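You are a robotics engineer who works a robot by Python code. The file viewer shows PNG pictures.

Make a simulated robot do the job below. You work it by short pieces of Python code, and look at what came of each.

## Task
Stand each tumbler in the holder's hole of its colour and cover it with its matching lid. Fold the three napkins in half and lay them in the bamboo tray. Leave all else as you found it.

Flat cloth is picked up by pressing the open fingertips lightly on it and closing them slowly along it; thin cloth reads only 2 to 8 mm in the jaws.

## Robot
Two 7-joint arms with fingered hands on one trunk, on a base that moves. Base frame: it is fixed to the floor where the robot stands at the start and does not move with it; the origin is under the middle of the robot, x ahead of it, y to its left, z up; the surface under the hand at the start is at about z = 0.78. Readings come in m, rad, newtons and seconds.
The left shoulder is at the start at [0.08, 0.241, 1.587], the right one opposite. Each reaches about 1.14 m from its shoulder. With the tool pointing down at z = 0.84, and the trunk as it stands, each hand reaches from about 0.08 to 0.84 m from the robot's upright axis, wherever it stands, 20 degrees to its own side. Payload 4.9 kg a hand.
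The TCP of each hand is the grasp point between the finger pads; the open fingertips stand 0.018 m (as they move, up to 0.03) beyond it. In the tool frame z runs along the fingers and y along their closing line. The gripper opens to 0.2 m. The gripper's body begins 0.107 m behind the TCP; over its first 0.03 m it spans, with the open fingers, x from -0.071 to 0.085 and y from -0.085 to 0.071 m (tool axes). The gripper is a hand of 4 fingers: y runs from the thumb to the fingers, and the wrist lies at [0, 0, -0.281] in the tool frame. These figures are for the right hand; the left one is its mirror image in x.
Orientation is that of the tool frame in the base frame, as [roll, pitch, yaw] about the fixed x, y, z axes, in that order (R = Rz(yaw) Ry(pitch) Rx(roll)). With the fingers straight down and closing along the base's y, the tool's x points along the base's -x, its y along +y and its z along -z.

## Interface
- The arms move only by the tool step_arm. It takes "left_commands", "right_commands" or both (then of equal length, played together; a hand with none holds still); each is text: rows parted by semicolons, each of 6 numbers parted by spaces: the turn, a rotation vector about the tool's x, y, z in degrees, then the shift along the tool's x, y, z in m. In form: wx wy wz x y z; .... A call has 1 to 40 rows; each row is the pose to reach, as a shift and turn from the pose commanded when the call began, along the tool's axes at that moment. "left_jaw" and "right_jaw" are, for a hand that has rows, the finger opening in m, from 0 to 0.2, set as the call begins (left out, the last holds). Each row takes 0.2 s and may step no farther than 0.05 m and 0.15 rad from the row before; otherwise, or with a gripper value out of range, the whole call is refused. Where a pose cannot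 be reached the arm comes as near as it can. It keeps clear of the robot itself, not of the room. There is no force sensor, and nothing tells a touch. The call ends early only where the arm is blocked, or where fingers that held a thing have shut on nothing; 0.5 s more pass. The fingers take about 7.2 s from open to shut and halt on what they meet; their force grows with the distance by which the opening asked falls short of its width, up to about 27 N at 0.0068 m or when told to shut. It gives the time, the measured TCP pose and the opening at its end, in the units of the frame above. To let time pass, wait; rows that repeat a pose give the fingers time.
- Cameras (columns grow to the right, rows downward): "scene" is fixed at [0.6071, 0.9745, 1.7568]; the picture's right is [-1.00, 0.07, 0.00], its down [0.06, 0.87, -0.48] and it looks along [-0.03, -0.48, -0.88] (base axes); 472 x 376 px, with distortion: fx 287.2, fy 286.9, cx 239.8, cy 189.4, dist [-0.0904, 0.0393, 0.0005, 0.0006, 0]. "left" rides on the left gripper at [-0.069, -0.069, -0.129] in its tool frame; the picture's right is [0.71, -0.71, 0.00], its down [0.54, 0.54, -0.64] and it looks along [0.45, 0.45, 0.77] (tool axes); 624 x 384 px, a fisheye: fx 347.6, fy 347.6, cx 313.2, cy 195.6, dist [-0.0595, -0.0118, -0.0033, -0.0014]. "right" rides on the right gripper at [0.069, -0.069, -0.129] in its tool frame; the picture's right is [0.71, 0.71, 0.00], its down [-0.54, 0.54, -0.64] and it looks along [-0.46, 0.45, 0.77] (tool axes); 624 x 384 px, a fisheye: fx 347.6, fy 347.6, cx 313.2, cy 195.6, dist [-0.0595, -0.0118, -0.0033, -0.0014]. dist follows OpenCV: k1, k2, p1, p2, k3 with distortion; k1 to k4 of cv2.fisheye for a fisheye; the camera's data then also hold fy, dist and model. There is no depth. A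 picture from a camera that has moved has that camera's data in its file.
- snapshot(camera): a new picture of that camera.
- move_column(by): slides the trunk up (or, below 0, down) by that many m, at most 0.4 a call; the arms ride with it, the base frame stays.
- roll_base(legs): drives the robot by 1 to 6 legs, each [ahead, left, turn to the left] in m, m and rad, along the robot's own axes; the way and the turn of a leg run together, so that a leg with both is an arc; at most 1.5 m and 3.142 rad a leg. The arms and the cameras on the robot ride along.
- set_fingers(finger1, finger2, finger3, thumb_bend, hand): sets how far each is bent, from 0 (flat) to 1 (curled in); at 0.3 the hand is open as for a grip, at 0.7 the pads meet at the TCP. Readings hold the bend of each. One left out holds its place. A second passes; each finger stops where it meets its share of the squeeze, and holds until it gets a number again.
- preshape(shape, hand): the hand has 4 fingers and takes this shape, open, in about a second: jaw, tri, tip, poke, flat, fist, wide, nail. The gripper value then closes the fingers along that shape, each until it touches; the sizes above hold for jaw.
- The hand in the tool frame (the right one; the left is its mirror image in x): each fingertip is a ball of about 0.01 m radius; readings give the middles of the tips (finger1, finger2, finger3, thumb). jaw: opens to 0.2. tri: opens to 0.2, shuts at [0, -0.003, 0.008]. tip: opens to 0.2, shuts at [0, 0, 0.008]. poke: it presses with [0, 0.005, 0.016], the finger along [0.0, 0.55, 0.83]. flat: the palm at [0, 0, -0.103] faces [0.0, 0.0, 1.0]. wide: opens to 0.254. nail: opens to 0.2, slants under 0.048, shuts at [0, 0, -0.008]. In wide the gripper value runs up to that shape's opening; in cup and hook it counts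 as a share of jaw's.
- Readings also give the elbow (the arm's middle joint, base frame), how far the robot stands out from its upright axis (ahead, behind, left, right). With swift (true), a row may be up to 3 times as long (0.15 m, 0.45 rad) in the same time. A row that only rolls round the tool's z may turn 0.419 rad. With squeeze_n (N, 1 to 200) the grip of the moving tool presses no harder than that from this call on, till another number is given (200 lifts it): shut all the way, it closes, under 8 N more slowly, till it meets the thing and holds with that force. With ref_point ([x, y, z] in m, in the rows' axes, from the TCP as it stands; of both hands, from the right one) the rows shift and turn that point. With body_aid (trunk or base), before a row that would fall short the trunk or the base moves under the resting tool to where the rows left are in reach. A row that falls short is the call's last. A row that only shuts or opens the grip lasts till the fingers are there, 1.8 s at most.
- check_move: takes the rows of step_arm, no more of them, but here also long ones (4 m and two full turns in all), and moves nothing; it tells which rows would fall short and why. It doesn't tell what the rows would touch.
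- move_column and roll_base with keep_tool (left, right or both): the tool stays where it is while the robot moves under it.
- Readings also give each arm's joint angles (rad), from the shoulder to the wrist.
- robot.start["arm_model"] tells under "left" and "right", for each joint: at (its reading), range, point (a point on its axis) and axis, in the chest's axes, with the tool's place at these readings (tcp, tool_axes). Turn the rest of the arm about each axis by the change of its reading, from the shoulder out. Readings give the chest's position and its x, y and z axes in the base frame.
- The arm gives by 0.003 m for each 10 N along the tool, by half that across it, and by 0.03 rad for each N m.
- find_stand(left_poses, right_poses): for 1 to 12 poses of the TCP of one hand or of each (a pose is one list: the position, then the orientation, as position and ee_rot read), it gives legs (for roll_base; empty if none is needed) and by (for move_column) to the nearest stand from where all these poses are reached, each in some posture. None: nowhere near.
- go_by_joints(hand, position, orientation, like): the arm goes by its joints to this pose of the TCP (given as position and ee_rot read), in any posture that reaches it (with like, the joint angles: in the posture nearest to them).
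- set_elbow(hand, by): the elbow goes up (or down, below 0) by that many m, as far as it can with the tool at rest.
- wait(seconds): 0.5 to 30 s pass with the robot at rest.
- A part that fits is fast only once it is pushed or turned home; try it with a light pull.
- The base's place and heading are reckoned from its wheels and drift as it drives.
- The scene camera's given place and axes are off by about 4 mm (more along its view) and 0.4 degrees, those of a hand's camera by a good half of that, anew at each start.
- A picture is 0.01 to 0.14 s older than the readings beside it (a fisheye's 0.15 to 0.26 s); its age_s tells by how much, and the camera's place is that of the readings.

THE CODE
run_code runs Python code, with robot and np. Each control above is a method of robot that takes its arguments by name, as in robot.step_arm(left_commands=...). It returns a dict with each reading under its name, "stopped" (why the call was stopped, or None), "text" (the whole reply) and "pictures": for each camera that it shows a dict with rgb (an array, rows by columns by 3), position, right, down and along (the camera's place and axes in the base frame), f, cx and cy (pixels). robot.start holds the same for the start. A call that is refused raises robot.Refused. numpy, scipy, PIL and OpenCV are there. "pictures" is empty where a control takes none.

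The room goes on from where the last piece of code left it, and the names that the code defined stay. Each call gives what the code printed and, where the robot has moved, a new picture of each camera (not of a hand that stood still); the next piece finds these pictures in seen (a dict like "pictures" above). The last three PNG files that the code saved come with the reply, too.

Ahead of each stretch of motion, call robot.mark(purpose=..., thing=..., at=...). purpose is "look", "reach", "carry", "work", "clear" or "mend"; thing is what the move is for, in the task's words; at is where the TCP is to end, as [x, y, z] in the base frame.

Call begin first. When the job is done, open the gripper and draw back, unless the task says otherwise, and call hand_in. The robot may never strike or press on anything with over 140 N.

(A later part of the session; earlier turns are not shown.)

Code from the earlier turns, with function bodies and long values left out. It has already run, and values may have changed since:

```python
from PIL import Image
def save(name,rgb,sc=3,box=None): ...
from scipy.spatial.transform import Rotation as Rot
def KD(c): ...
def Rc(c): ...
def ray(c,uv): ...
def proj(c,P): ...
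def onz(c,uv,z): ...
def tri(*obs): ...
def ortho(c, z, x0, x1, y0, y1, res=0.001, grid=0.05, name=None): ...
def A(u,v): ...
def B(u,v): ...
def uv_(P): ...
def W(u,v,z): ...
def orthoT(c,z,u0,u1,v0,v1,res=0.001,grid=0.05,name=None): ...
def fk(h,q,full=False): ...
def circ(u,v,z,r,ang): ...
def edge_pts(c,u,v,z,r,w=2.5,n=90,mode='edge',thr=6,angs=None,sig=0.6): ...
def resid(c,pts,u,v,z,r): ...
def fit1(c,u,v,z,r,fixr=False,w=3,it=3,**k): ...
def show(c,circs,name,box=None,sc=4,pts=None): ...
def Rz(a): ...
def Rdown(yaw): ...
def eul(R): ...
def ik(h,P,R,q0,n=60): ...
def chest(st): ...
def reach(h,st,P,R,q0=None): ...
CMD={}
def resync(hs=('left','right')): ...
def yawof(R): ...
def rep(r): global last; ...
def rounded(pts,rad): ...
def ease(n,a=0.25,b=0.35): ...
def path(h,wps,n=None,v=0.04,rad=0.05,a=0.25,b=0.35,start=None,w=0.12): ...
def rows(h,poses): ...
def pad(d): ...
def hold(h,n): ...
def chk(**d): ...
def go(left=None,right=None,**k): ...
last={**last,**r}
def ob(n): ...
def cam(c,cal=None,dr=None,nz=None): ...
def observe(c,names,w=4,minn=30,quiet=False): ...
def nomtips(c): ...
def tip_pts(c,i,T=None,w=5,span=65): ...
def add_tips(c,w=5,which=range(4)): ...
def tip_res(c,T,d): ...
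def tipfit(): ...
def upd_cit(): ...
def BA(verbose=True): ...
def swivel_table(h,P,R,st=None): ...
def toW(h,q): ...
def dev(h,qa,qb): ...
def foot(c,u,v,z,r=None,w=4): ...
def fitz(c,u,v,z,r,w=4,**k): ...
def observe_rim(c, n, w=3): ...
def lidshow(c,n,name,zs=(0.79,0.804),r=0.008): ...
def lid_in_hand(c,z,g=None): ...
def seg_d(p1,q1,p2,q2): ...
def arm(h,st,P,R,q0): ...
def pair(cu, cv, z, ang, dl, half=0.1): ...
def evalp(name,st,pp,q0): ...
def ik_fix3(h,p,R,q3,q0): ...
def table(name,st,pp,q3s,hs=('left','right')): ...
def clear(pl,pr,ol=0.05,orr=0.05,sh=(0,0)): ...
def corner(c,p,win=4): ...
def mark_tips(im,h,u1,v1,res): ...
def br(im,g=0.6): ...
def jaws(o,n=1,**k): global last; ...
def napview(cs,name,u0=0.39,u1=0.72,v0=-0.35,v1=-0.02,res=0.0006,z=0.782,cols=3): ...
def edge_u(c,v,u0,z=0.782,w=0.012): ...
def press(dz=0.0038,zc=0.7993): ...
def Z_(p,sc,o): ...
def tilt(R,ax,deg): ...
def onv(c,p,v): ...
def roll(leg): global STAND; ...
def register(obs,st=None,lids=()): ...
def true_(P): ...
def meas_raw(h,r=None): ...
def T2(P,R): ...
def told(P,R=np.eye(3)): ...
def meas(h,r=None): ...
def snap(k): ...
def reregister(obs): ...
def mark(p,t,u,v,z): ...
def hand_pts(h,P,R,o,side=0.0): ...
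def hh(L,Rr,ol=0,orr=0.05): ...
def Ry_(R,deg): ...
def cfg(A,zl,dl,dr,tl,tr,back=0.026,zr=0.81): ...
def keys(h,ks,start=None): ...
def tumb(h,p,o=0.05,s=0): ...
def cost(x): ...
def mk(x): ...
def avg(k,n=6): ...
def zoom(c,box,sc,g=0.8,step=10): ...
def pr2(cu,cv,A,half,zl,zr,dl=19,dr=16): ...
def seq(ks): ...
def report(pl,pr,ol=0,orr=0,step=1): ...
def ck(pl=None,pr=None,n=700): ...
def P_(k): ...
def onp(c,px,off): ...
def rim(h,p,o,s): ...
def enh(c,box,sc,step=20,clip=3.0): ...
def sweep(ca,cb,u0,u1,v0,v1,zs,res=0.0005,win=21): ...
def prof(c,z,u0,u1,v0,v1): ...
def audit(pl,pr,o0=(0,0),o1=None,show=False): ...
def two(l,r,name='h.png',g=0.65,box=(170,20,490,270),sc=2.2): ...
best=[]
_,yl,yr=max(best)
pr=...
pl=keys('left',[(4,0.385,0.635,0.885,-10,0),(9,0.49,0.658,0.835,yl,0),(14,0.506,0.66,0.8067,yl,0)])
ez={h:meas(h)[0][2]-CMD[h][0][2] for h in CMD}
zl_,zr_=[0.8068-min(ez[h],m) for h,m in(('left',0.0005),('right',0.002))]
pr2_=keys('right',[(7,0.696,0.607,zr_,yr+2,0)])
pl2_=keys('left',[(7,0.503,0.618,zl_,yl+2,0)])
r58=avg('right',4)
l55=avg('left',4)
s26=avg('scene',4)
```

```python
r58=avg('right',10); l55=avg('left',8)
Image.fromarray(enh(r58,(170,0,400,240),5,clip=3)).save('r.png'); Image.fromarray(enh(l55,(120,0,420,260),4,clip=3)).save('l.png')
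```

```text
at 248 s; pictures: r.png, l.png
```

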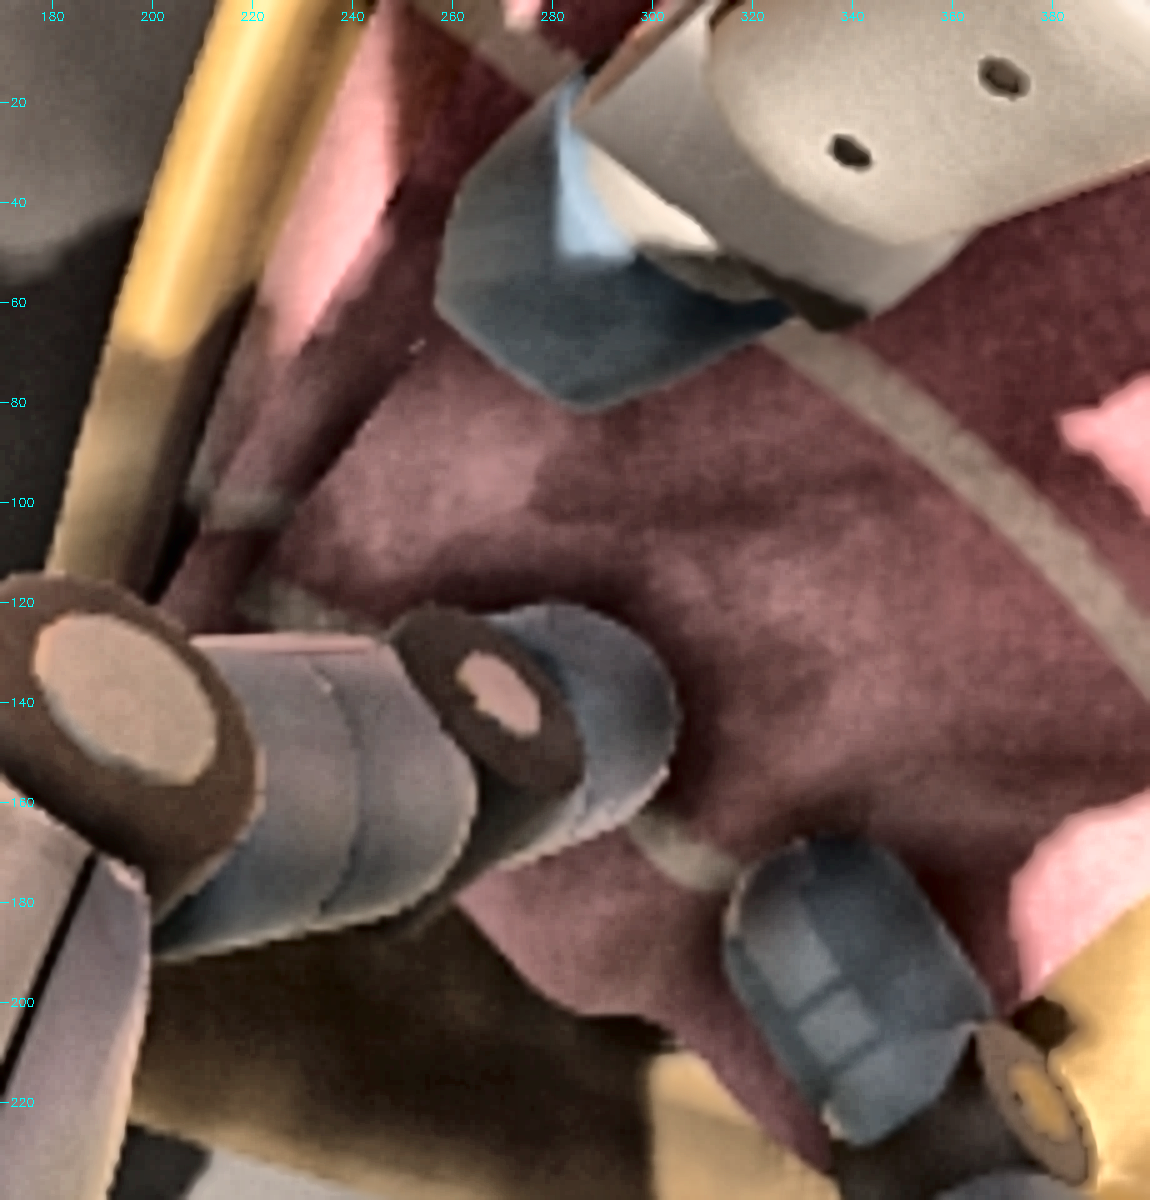

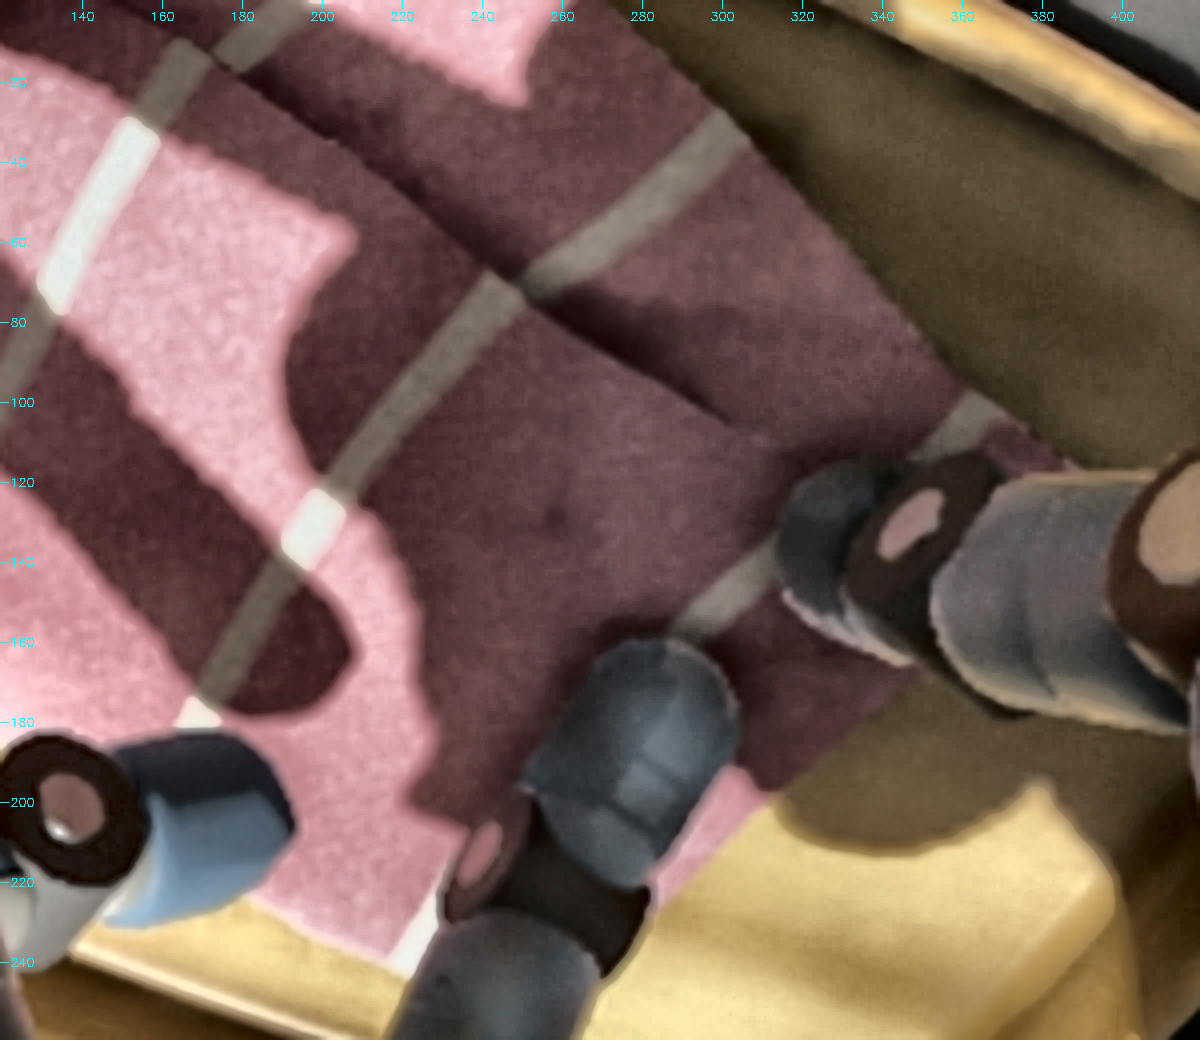

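```python
zr0=CMD['right'][0][2]; zl0=CMD['left'][0][2]
prA=keys('right',[(2,0.6965,0.612,zr0-0.0003,-19,0),(7,0.699,0.644,zr0-0.0003,-10,0)]); plA=keys('left',[(2,0.504,0.621,zl0+0.002,-17,0),(7,0.507,0.631,zl0+0.001,-11,0)])
assert audit(plA,prA,(0.015,0.015)).min()>0.008
plB=keys('left',[(2,0.507,0.63,zl0-0.0008,-10,0),(8,0.506,0.598,zl0-0.0008,-3,0)],plA[-1]); prB=keys('right',[(8,0.699,0.644,zr0-0.0003,-3,0)],prA[-1])
assert audit(plB,prB,(0.015,0.015)).min()>0.003
r=go(left=plA,right=prA)
_=snap('right'); r59=avg('right',4); l56=avg('left',4); s27=avg('scene',4)
napview([l56,r59,s27],'s.png',0.41,0.76,0.52,0.76,0.0005,0.789,3); two(l56,r59,box=(100,0,540,300),sc=1.6)
```

```text
min hands 0.010(2) rimL 0.014(1) rimR 0.014(1) tumblers 0.300(1) | spacing 0.192..0.193
min hands 0.014(8) rimL 0.004(8) rimR 0.020(1) tumblers 0.316(8) | spacing 0.192..0.198
t 249.6 stopped: None | base [0.071, 0.0987, 1.276] chest z 1.4806
  left [0.5068 0.6304 0.8084] err [-0.2 -0.6  1.1] yaw -11.1 z-ax [-0.004  0.001 -1.   ] open 0.0155 elbow [0.13 0.61 1.25] q [0.157, 1.033, -1.705, 1.107, 1.121, -1.232, 1.431]
  right [0.6996 0.6436 0.8064] err [ 0.6 -0.4  1.9] yaw -9.9 z-ax [ 0.004  0.008 -1.   ] open 0.015 elbow [0.66 0.26 1.28] q [0.435, 1.129, -1.815, 0.888, 1.344, -1.105, 0.176]
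at 250 s; pictures: scene, right, left, s.png, h.png
```

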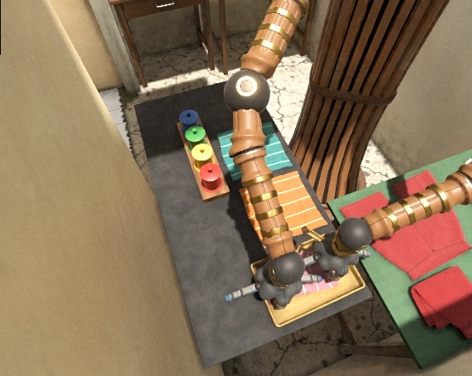

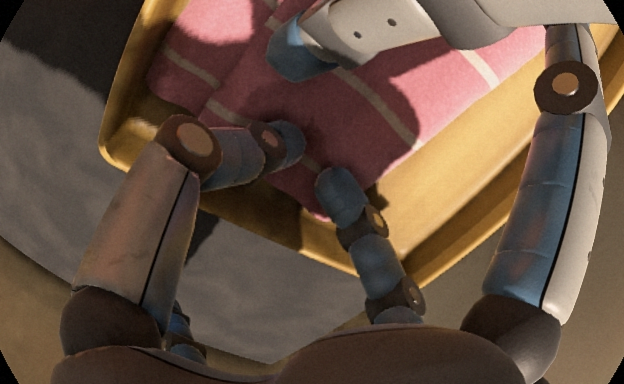

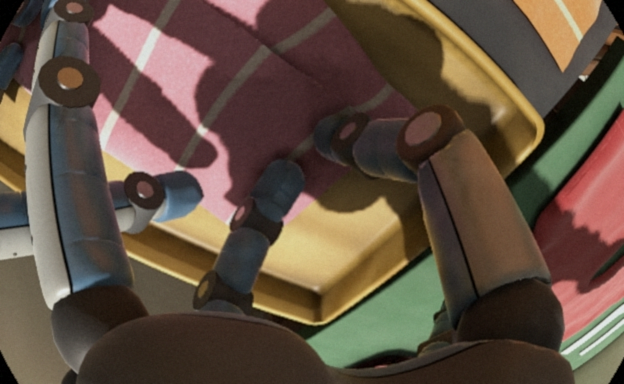

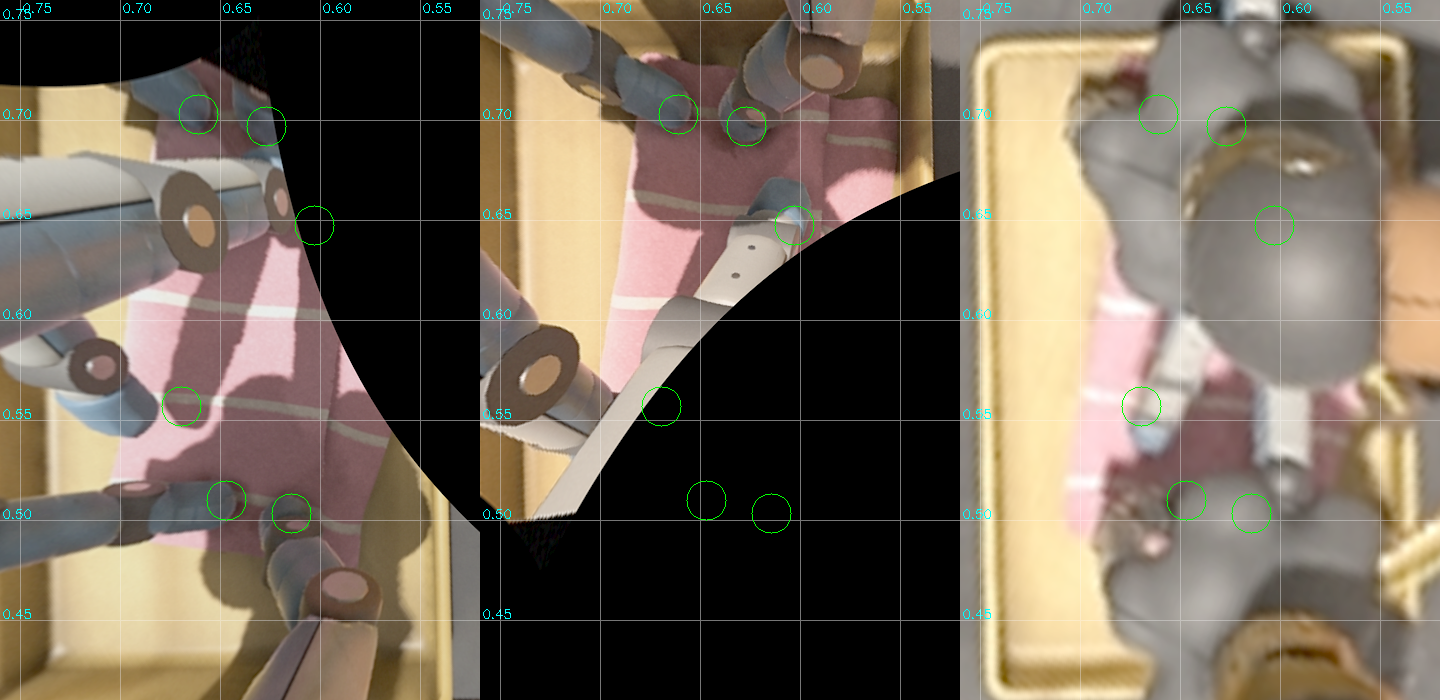

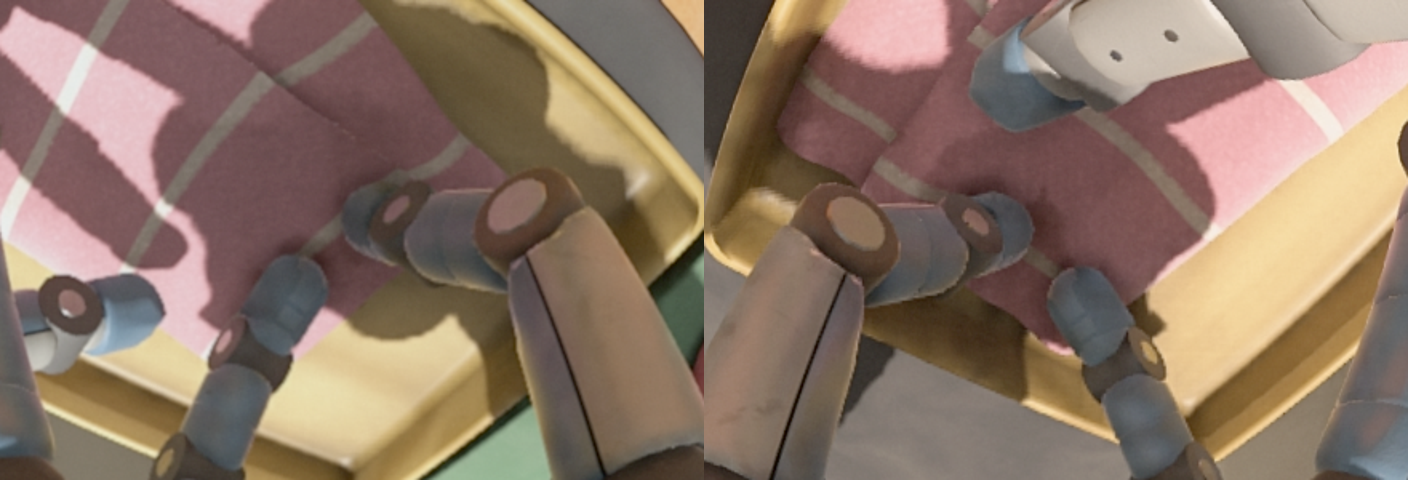

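```python
zr0=CMD['right'][0][2]; zl0=CMD['left'][0][2]
prA=keys('right',[(7,0.697,0.68,zr0-0.0004,-2,0)]); plA=keys('left',[(7,0.50,0.633,zl0+0.012,-4,0)])
assert audit(plA,prA,(0.015,0.015)).min()>0.008
r=go(left=plA,right=prA)
_=snap('right'); r60=avg('right',6); l57=avg('left',4); s28=avg('scene',4)
napview([l57,r60,s28],'s.png',0.41,0.76,0.52,0.76,0.0005,0.789,3); Image.fromarray(enh(r60,(120,0,450,240),4,clip=2)).save('r.png')
```

```text
min hands 0.008(7) rimL 0.032(1) rimR 0.015(7) tumblers 0.330(1) | spacing 0.193..0.203
t 251.4 stopped: None | base [0.071, 0.0987, 1.276] chest z 1.4806
  left [0.5    0.6328 0.8203] err [ 0.  -0.2  1. ] yaw -4.2 z-ax [-0.004 -0.001 -1.   ] open 0.0155 elbow [0.12 0.61 1.25] q [0.19, 1.031, -1.688, 1.154, 1.101, -1.267, 1.557]
  right [0.6976 0.6803 0.8062] err [0.6 0.3 2.1] yaw -2.2 z-ax [ 0.005  0.001 -1.   ] open 0.0151 elbow [0.62 0.3  1.28] q [0.284, 1.121, -1.744, 0.656, 1.401, -1.108, -0.068]
at 251 s; pictures: scene, right, left, s.png, r.png
```

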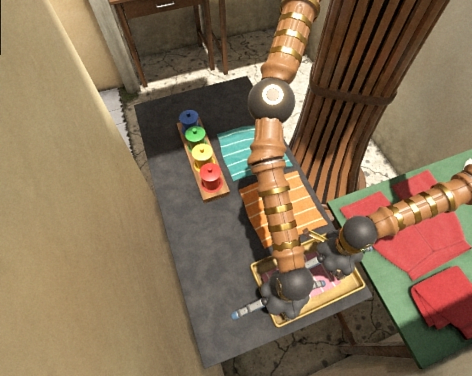

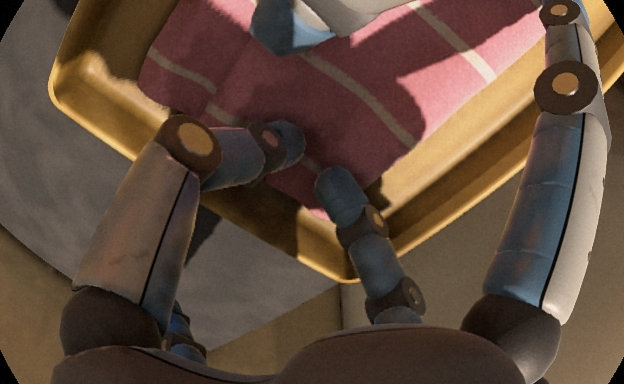

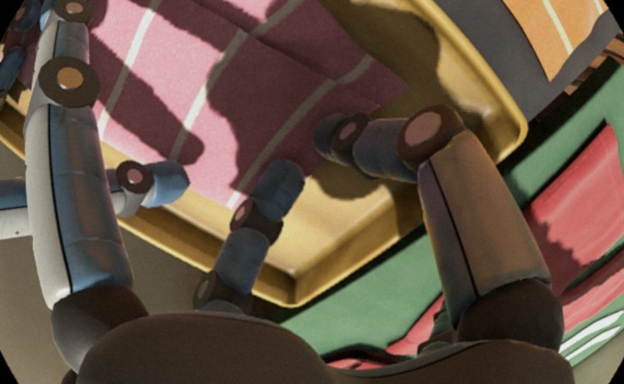

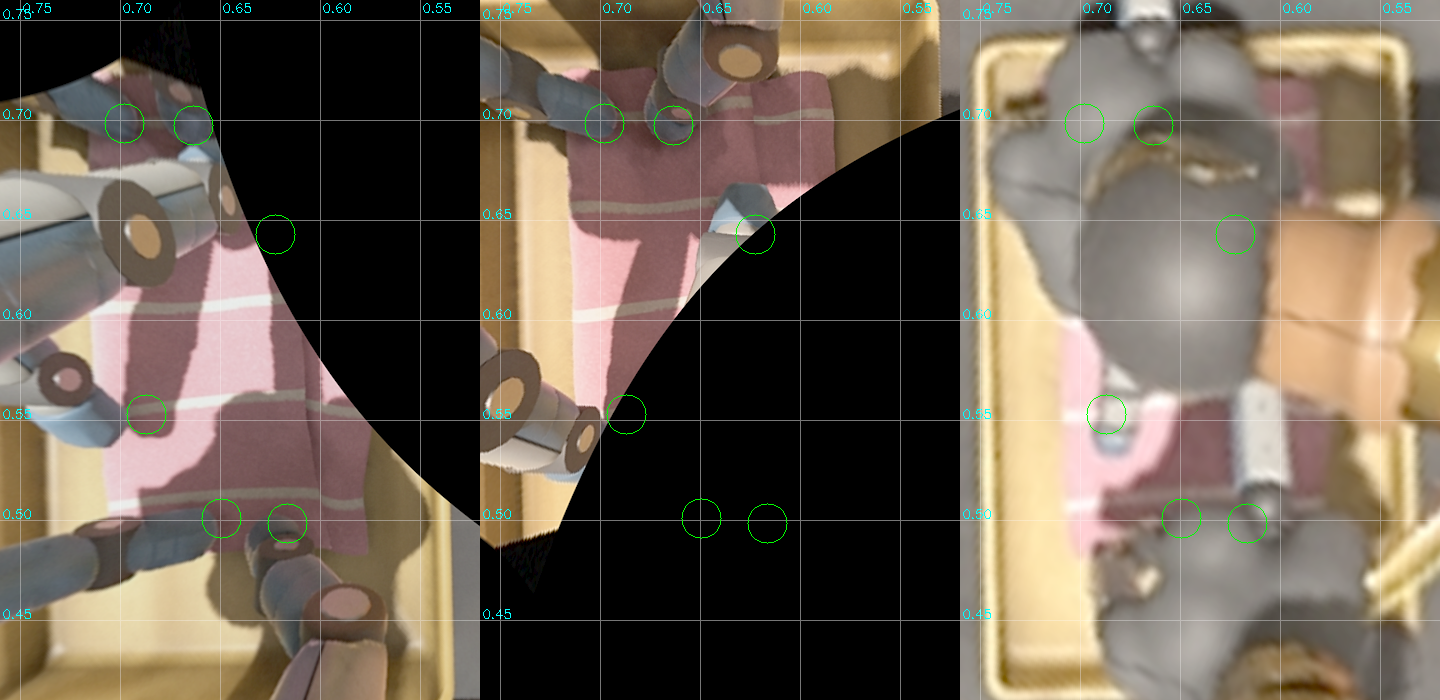

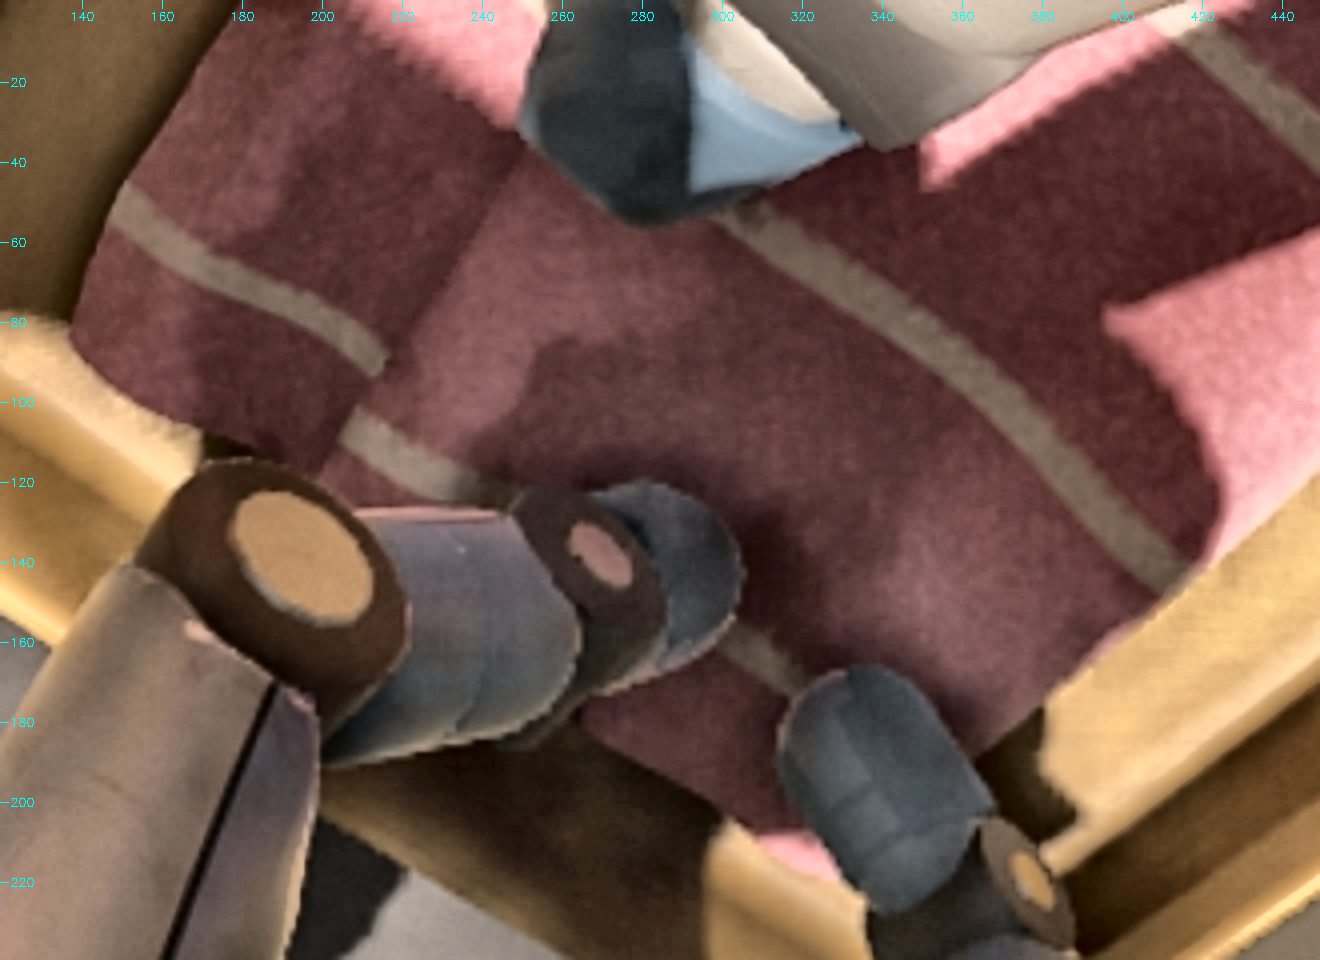

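```python
zr0=CMD['right'][0][2]
pl=keys('left',[(5,0.455,0.58,0.858,-6,0),(9,0.44,0.47,0.862,-9,0),(14,0.447,0.378,0.845,-10,0)])
pr=keys('right',[(3,0.697,0.678,zr0+0.012,-2,0),(9,0.699,0.6505,zr0+0.014,0,0),(14,0.70,0.6495,0.8049,0,0)])
assert audit(pl,pr,(0.015,0.015),(0.085,0.05),True).min()>0.006
mark('mend','pink napkin top corner',0.70,0.65,0.807)
r=go(left=pl,right=pr,left_jaw=0.085,right_jaw=0.05); print(last['right_fingertips'],last['right_bend'])
_=snap('right'); r61=avg('right',6); l58=avg('left',3); s29=avg('scene',4)
napview([r61,s29],'s.png',0.41,0.76,0.52,0.76,0.0005,0.789,2); Image.fromarray(enh(r61,(160,30,450,270),4,clip=2)).save('r.png')
```

```text
[[0.01  0.037 0.014 0.349 0.208]
 [0.014 0.034 0.016 0.348 0.219]
 [0.019 0.028 0.017 0.346 0.234]
 [0.029 0.025 0.017 0.343 0.25 ]
 [0.039 0.027 0.02  0.337 0.262]
 [0.053 0.034 0.025 0.325 0.273]
 [0.073 0.034 0.026 0.3   0.288]
 [0.097 0.031 0.026 0.273 0.304]
 [0.119 0.039 0.026 0.251 0.319]
 [0.14  0.052 0.025 0.231 0.332]
 [0.16  0.068 0.025 0.211 0.346]
 [0.167 0.084 0.025 0.193 0.36 ]
 [0.174 0.096 0.025 0.181 0.369]
 [0.177 0.101 0.025 0.176 0.373]]
min hands 0.010(1) rimL 0.025(4) rimR 0.014(1) tumblers 0.176(14) | spacing 0.208..0.373
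t 254.6 stopped: None | base [0.071, 0.0987, 1.276] chest z 1.4807
  left [0.4469 0.3773 0.8453] err [-0.1 -0.7  0.3] yaw -10.0 z-ax [-0.004  0.006 -1.   ] open 0.0839 elbow [0.11 0.59 1.21] q [0.182, 0.942, -1.838, 1.703, 0.899, -1.443, 2.042]
  right [0.7001 0.6498 0.8071] err [0.1 0.3 2.2] yaw -0.1 z-ax [ 0.007  0.002 -1.   ] open 0.0509 elbow [0.65 0.26 1.28] q [0.407, 1.122, -1.789, 0.845, 1.342, -1.117, -0.016]
[[0.1451, 0.0008, -0.013], [-0.0004, 0.0345, 0.0077], [-0.1463, -0.0003, -0.0132], [0.0008, -0.0344, 0.0072]] [0.0, 0.6, 0.0, 0.6]
at 255 s; pictures: scene, right, left, s.png, r.png
```

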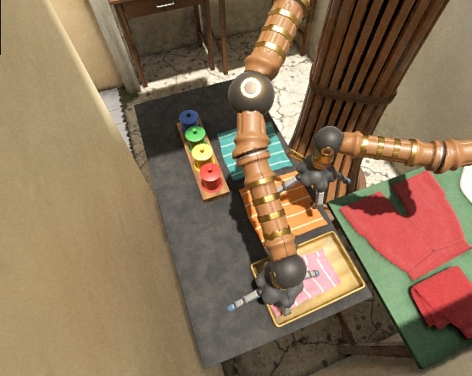

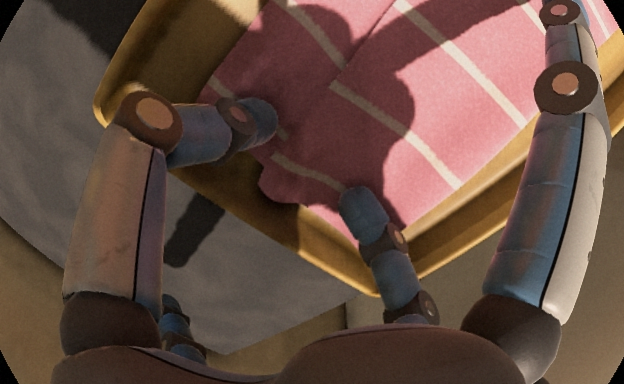

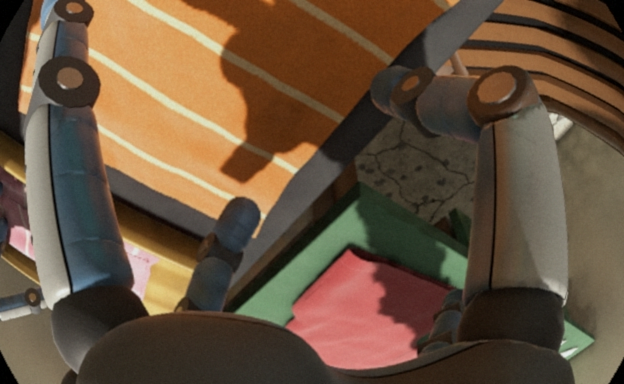

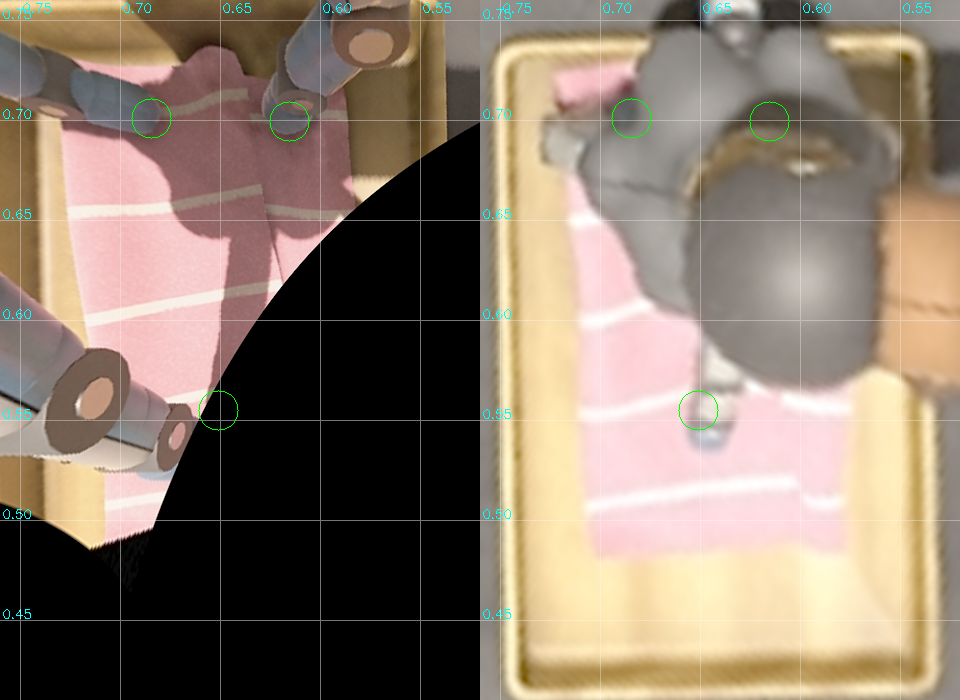

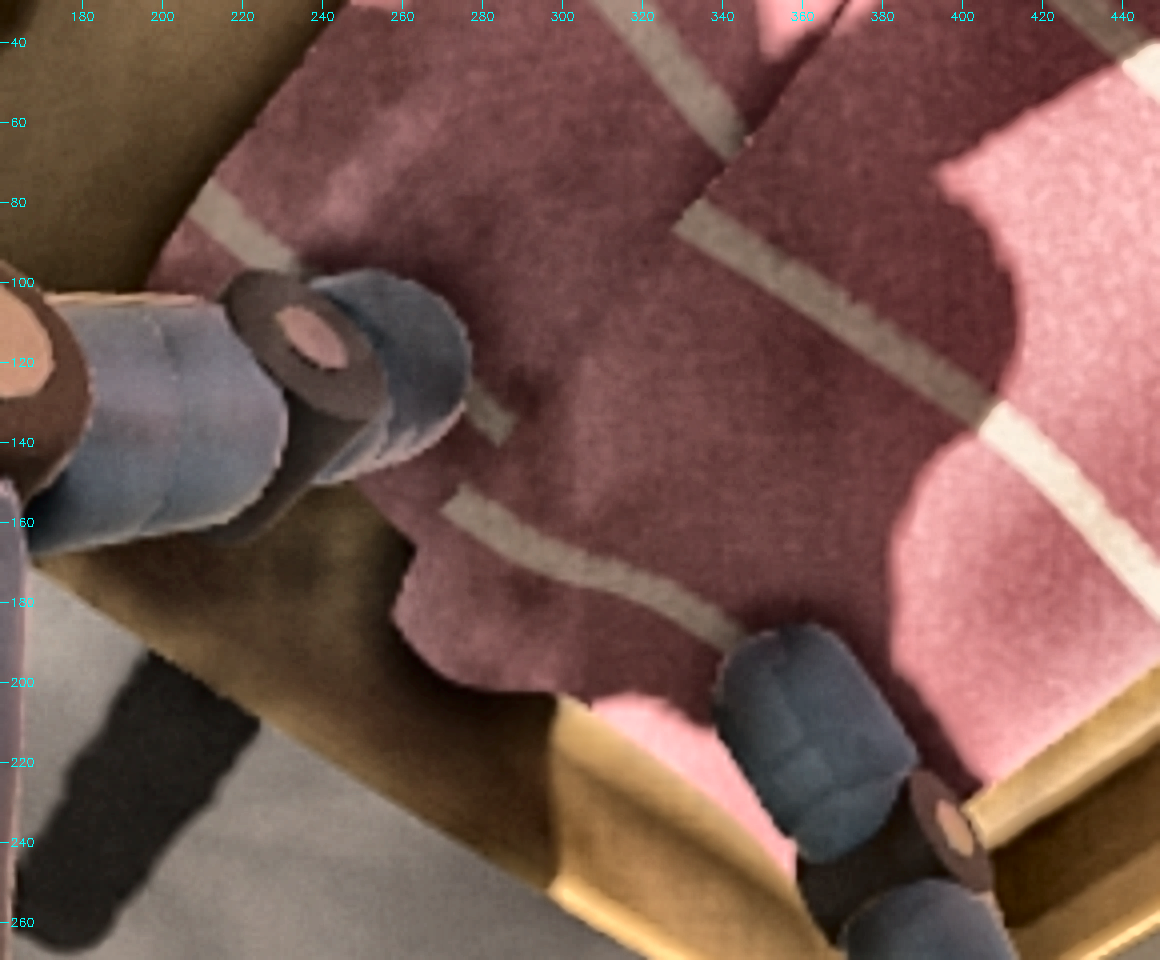

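```python
pr=keys('right',[(3,0.699,0.652,0.826,0,0),(7,0.694,0.692,0.828,0,0),(10,0.692,0.696,0.8105,0,0),(12,0.691,0.688,0.8066,0,0),(19,0.686,0.643,0.8064,-3,0)])
assert audit(None,pr,(0.085,0.05),(0.085,0.012)).min()>0.006
mark('work','pink napkin top layer',0.686,0.643,0.8085)
r=go(right=pr,right_jaw=0.012); print(last['right_fingertips'],last['right_bend'])
_=snap('right'); r62=avg('right',6); s30=avg('scene',4)
napview([r62,s30],'s.png',0.41,0.76,0.52,0.76,0.0005,0.789,2); Image.fromarray(enh(r62,(160,0,480,270),4,clip=2)).save('r.png')
```

```text
min hands 0.162(19) rimL 0.101(1) rimR 0.008(10) tumblers 0.176(1) | spacing 0.359..0.403
t 258.6 stopped: None | base [0.071, 0.0987, 1.276] chest z 1.4806
  left [0.4466 0.3778 0.8458] err [-0.4 -0.2  0.8] yaw -10.0 z-ax [-0.003  0.004 -1.   ] open 0.0839 elbow [0.11 0.59 1.21] q [0.183, 0.942, -1.838, 1.705, 0.899, -1.442, 2.04]
  right [0.6866 0.6426 0.8085] err [ 0.6 -0.4  2.1] yaw -2.8 z-ax [ 0.007  0.001 -1.   ] open 0.0119 elbow [0.66 0.26 1.28] q [0.438, 1.133, -1.824, 0.927, 1.333, -1.114, 0.093]
[[0.1446, 0.0, -0.0117], [0.0006, 0.0153, 0.008], [-0.1463, -0.0003, -0.0132], [0.0007, -0.0159, 0.0079]] [0.0, 0.68, 0.0, 0.68]
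at 259 s; pictures: scene, right, s.png, r.png
```

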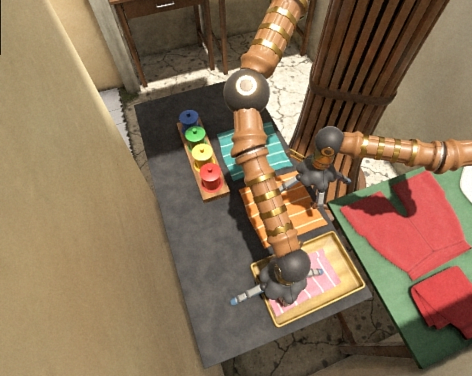

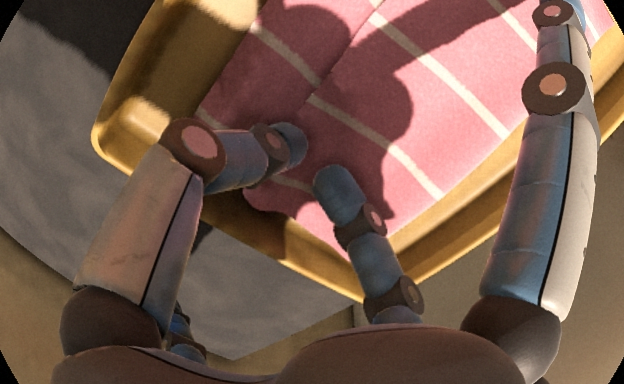

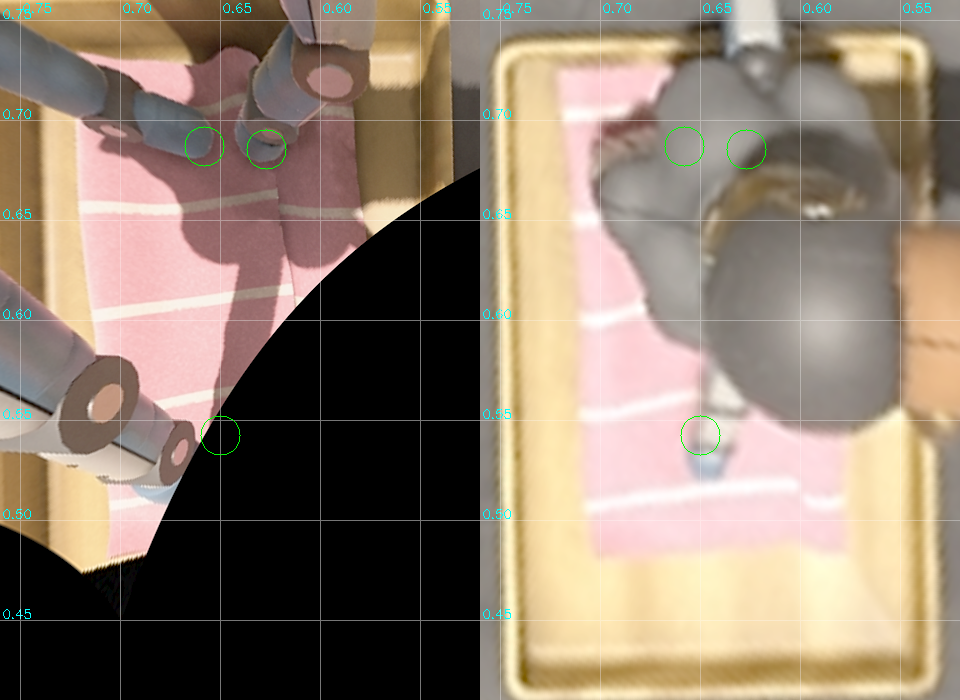

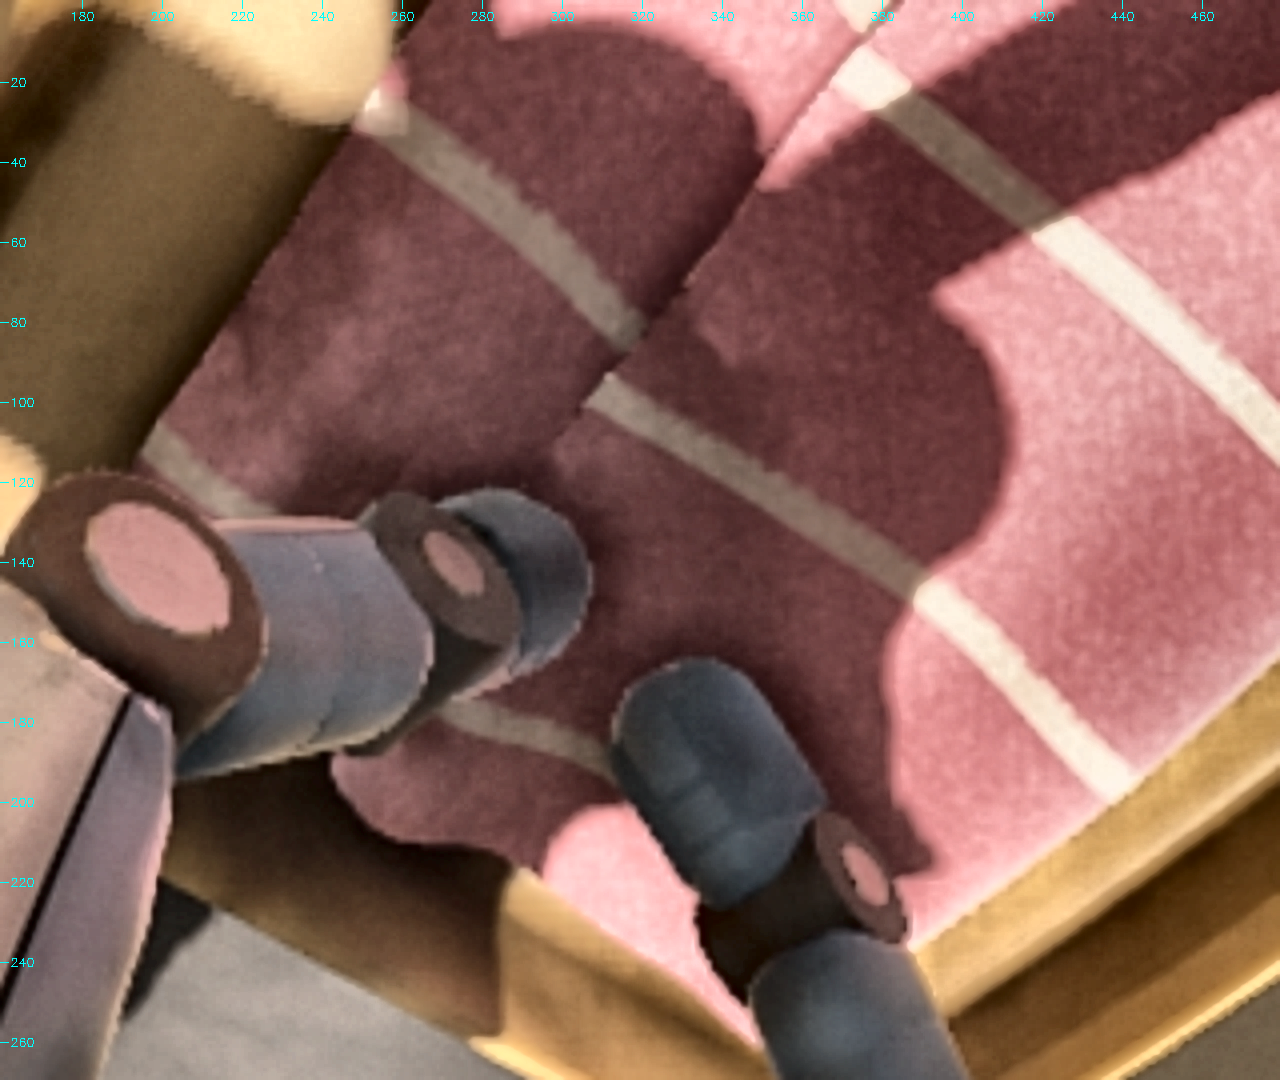

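```python
pr=keys('right',[(2,0.689,0.643,0.818,-2,0),(6,0.699,0.648,0.82,2,0),(10,0.6995,0.6485,0.8046,2,0)])
assert audit(None,pr,(0.085,0.012),(0.085,0.046)).min()>0.006
mark('mend','pink napkin top corner',0.70,0.65,0.807)
r=go(right=pr,right_jaw=0.046); print(last['right_fingertips'],last['right_bend'])
_=snap('right'); r63=avg('right',6)
Image.fromarray(enh(r63,(160,30,450,270),4,clip=2)).save('r.png'); napview([r63],'s.png',0.58,0.76,0.54,0.76,0.0004,0.789,1)
```

```text
min hands 0.164(1) rimL 0.101(1) rimR 0.024(10) tumblers 0.176(1) | spacing 0.359..0.372
t 260.9 stopped: None | base [0.071, 0.0987, 1.276] chest z 1.4806
  left [0.4467 0.3777 0.8459] err [-0.3 -0.3  0.9] yaw -10.0 z-ax [-0.003  0.006 -1.   ] open 0.0839 elbow [0.11 0.59 1.21] q [0.183, 0.942, -1.838, 1.705, 0.899, -1.443, 2.04]
  right [0.7    0.6478 0.8063] err [ 0.5 -0.7  1.7] yaw 1.9 z-ax [ 0.002  0.007 -1.   ] open 0.046 elbow [0.65 0.26 1.28] q [0.417, 1.122, -1.792, 0.855, 1.346, -1.112, -0.052]
[[0.1446, 0.0, -0.0117], [0.0004, 0.0321, 0.0086], [-0.1463, -0.0003, -0.0132], [-0.0001, -0.0332, 0.008]] [0.0, 0.61, 0.0, 0.61]
at 261 s; pictures: scene, right, r.png, s.png
```

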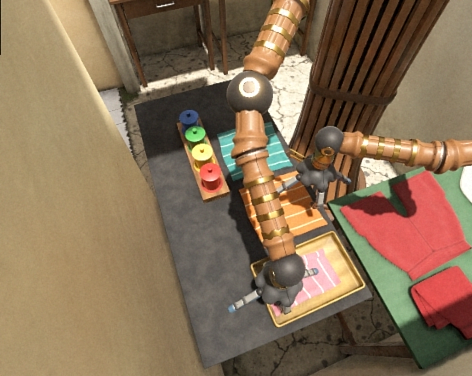

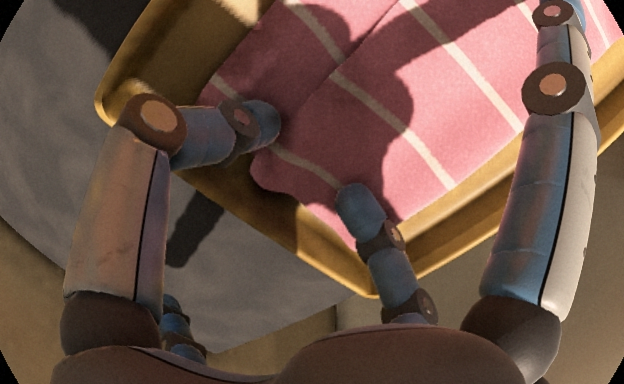

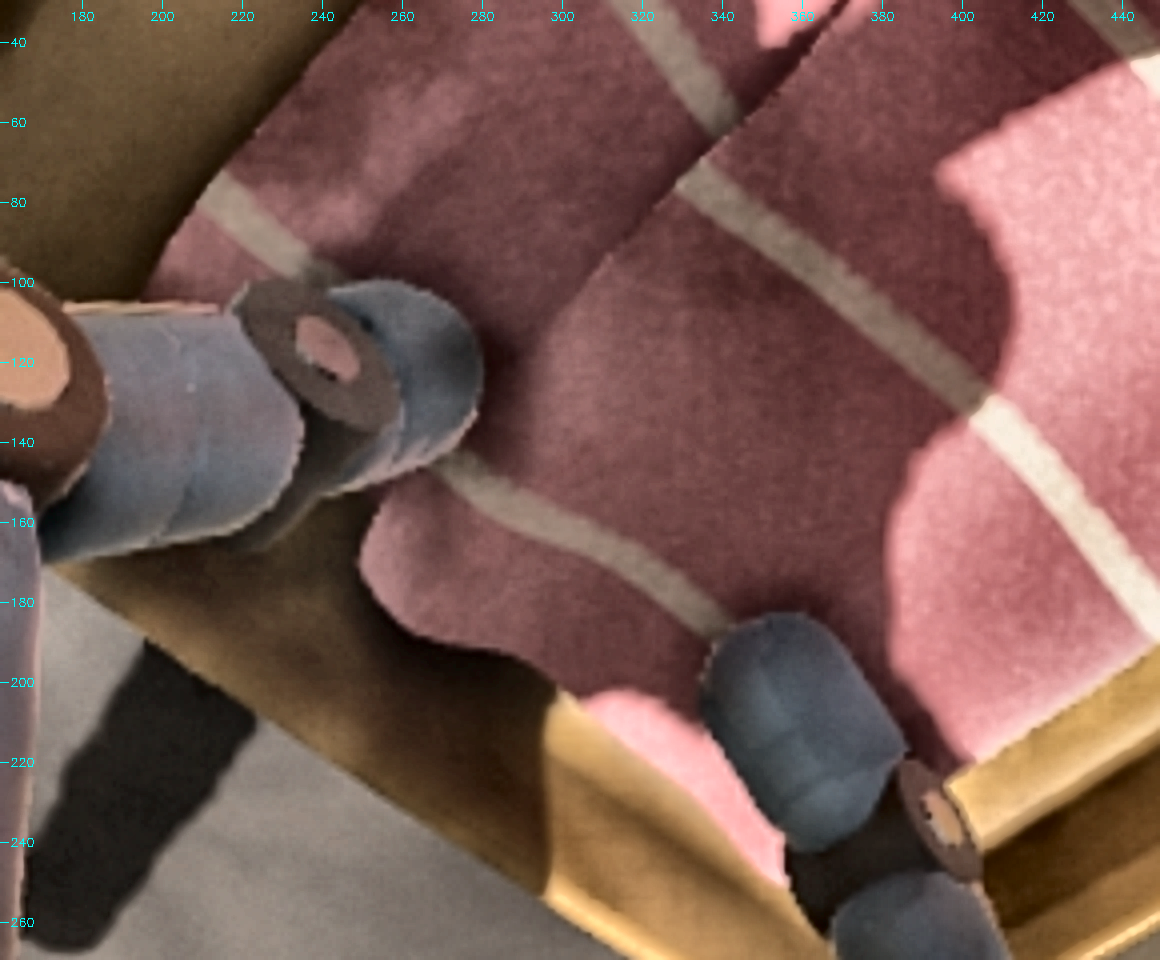

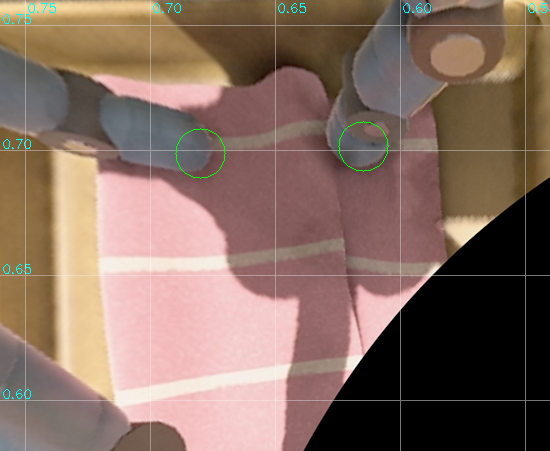

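```python
def Rx_(R,deg): return R@Rot.from_euler('x',deg,degrees=True).as_matrix()
Rt=Rx_(Rdown(2),1.7)
pr=[(W(0.6995,0.6485+0.017*i/8,0.8054-0.0003*i/8),Rt) for i in range(1,9)]+[(W(0.6995,0.6655,0.8066),Rx_(Rdown(2),1.0))]
r=go(right=pr,right_jaw=0.0,squeeze_n=10); print(last['right_fingertips'],last['right_bend'])
_=snap('right'); r64=avg('right',6)
Image.fromarray(enh(r64,(160,0,480,270),4,clip=2)).save('r.png'); napview([r64],'s.png',0.58,0.76,0.54,0.76,0.0004,0.789,1)
```

```text
t 263.2 stopped: None | base [0.071, 0.0987, 1.276] chest z 1.4807
  left [0.4465 0.3775 0.8459] err [-0.5 -0.5  0.9] yaw -10.0 z-ax [-0.003  0.006 -1.   ] open 0.0839 elbow [0.11 0.59 1.21] q [0.183, 0.942, -1.838, 1.703, 0.899, -1.442, 2.04]
  right [0.7003 0.666  0.8096] err [0.8 0.5 3. ] yaw 1.9 z-ax [ 0.002 -0.011 -1.   ] open 0.0 elbow [0.63 0.29 1.28] q [0.332, 1.121, -1.751, 0.724, 1.377, -1.129, -0.113]
[[0.1446, 0.0, -0.0117], [-0.0003, 0.0061, 0.011], [-0.1463, -0.0003, -0.0132], [-0.0003, -0.0084, 0.0118]] [0.0, 0.67, 0.0, 0.7]
at 263 s; pictures: scene, right, r.png, s.png
```

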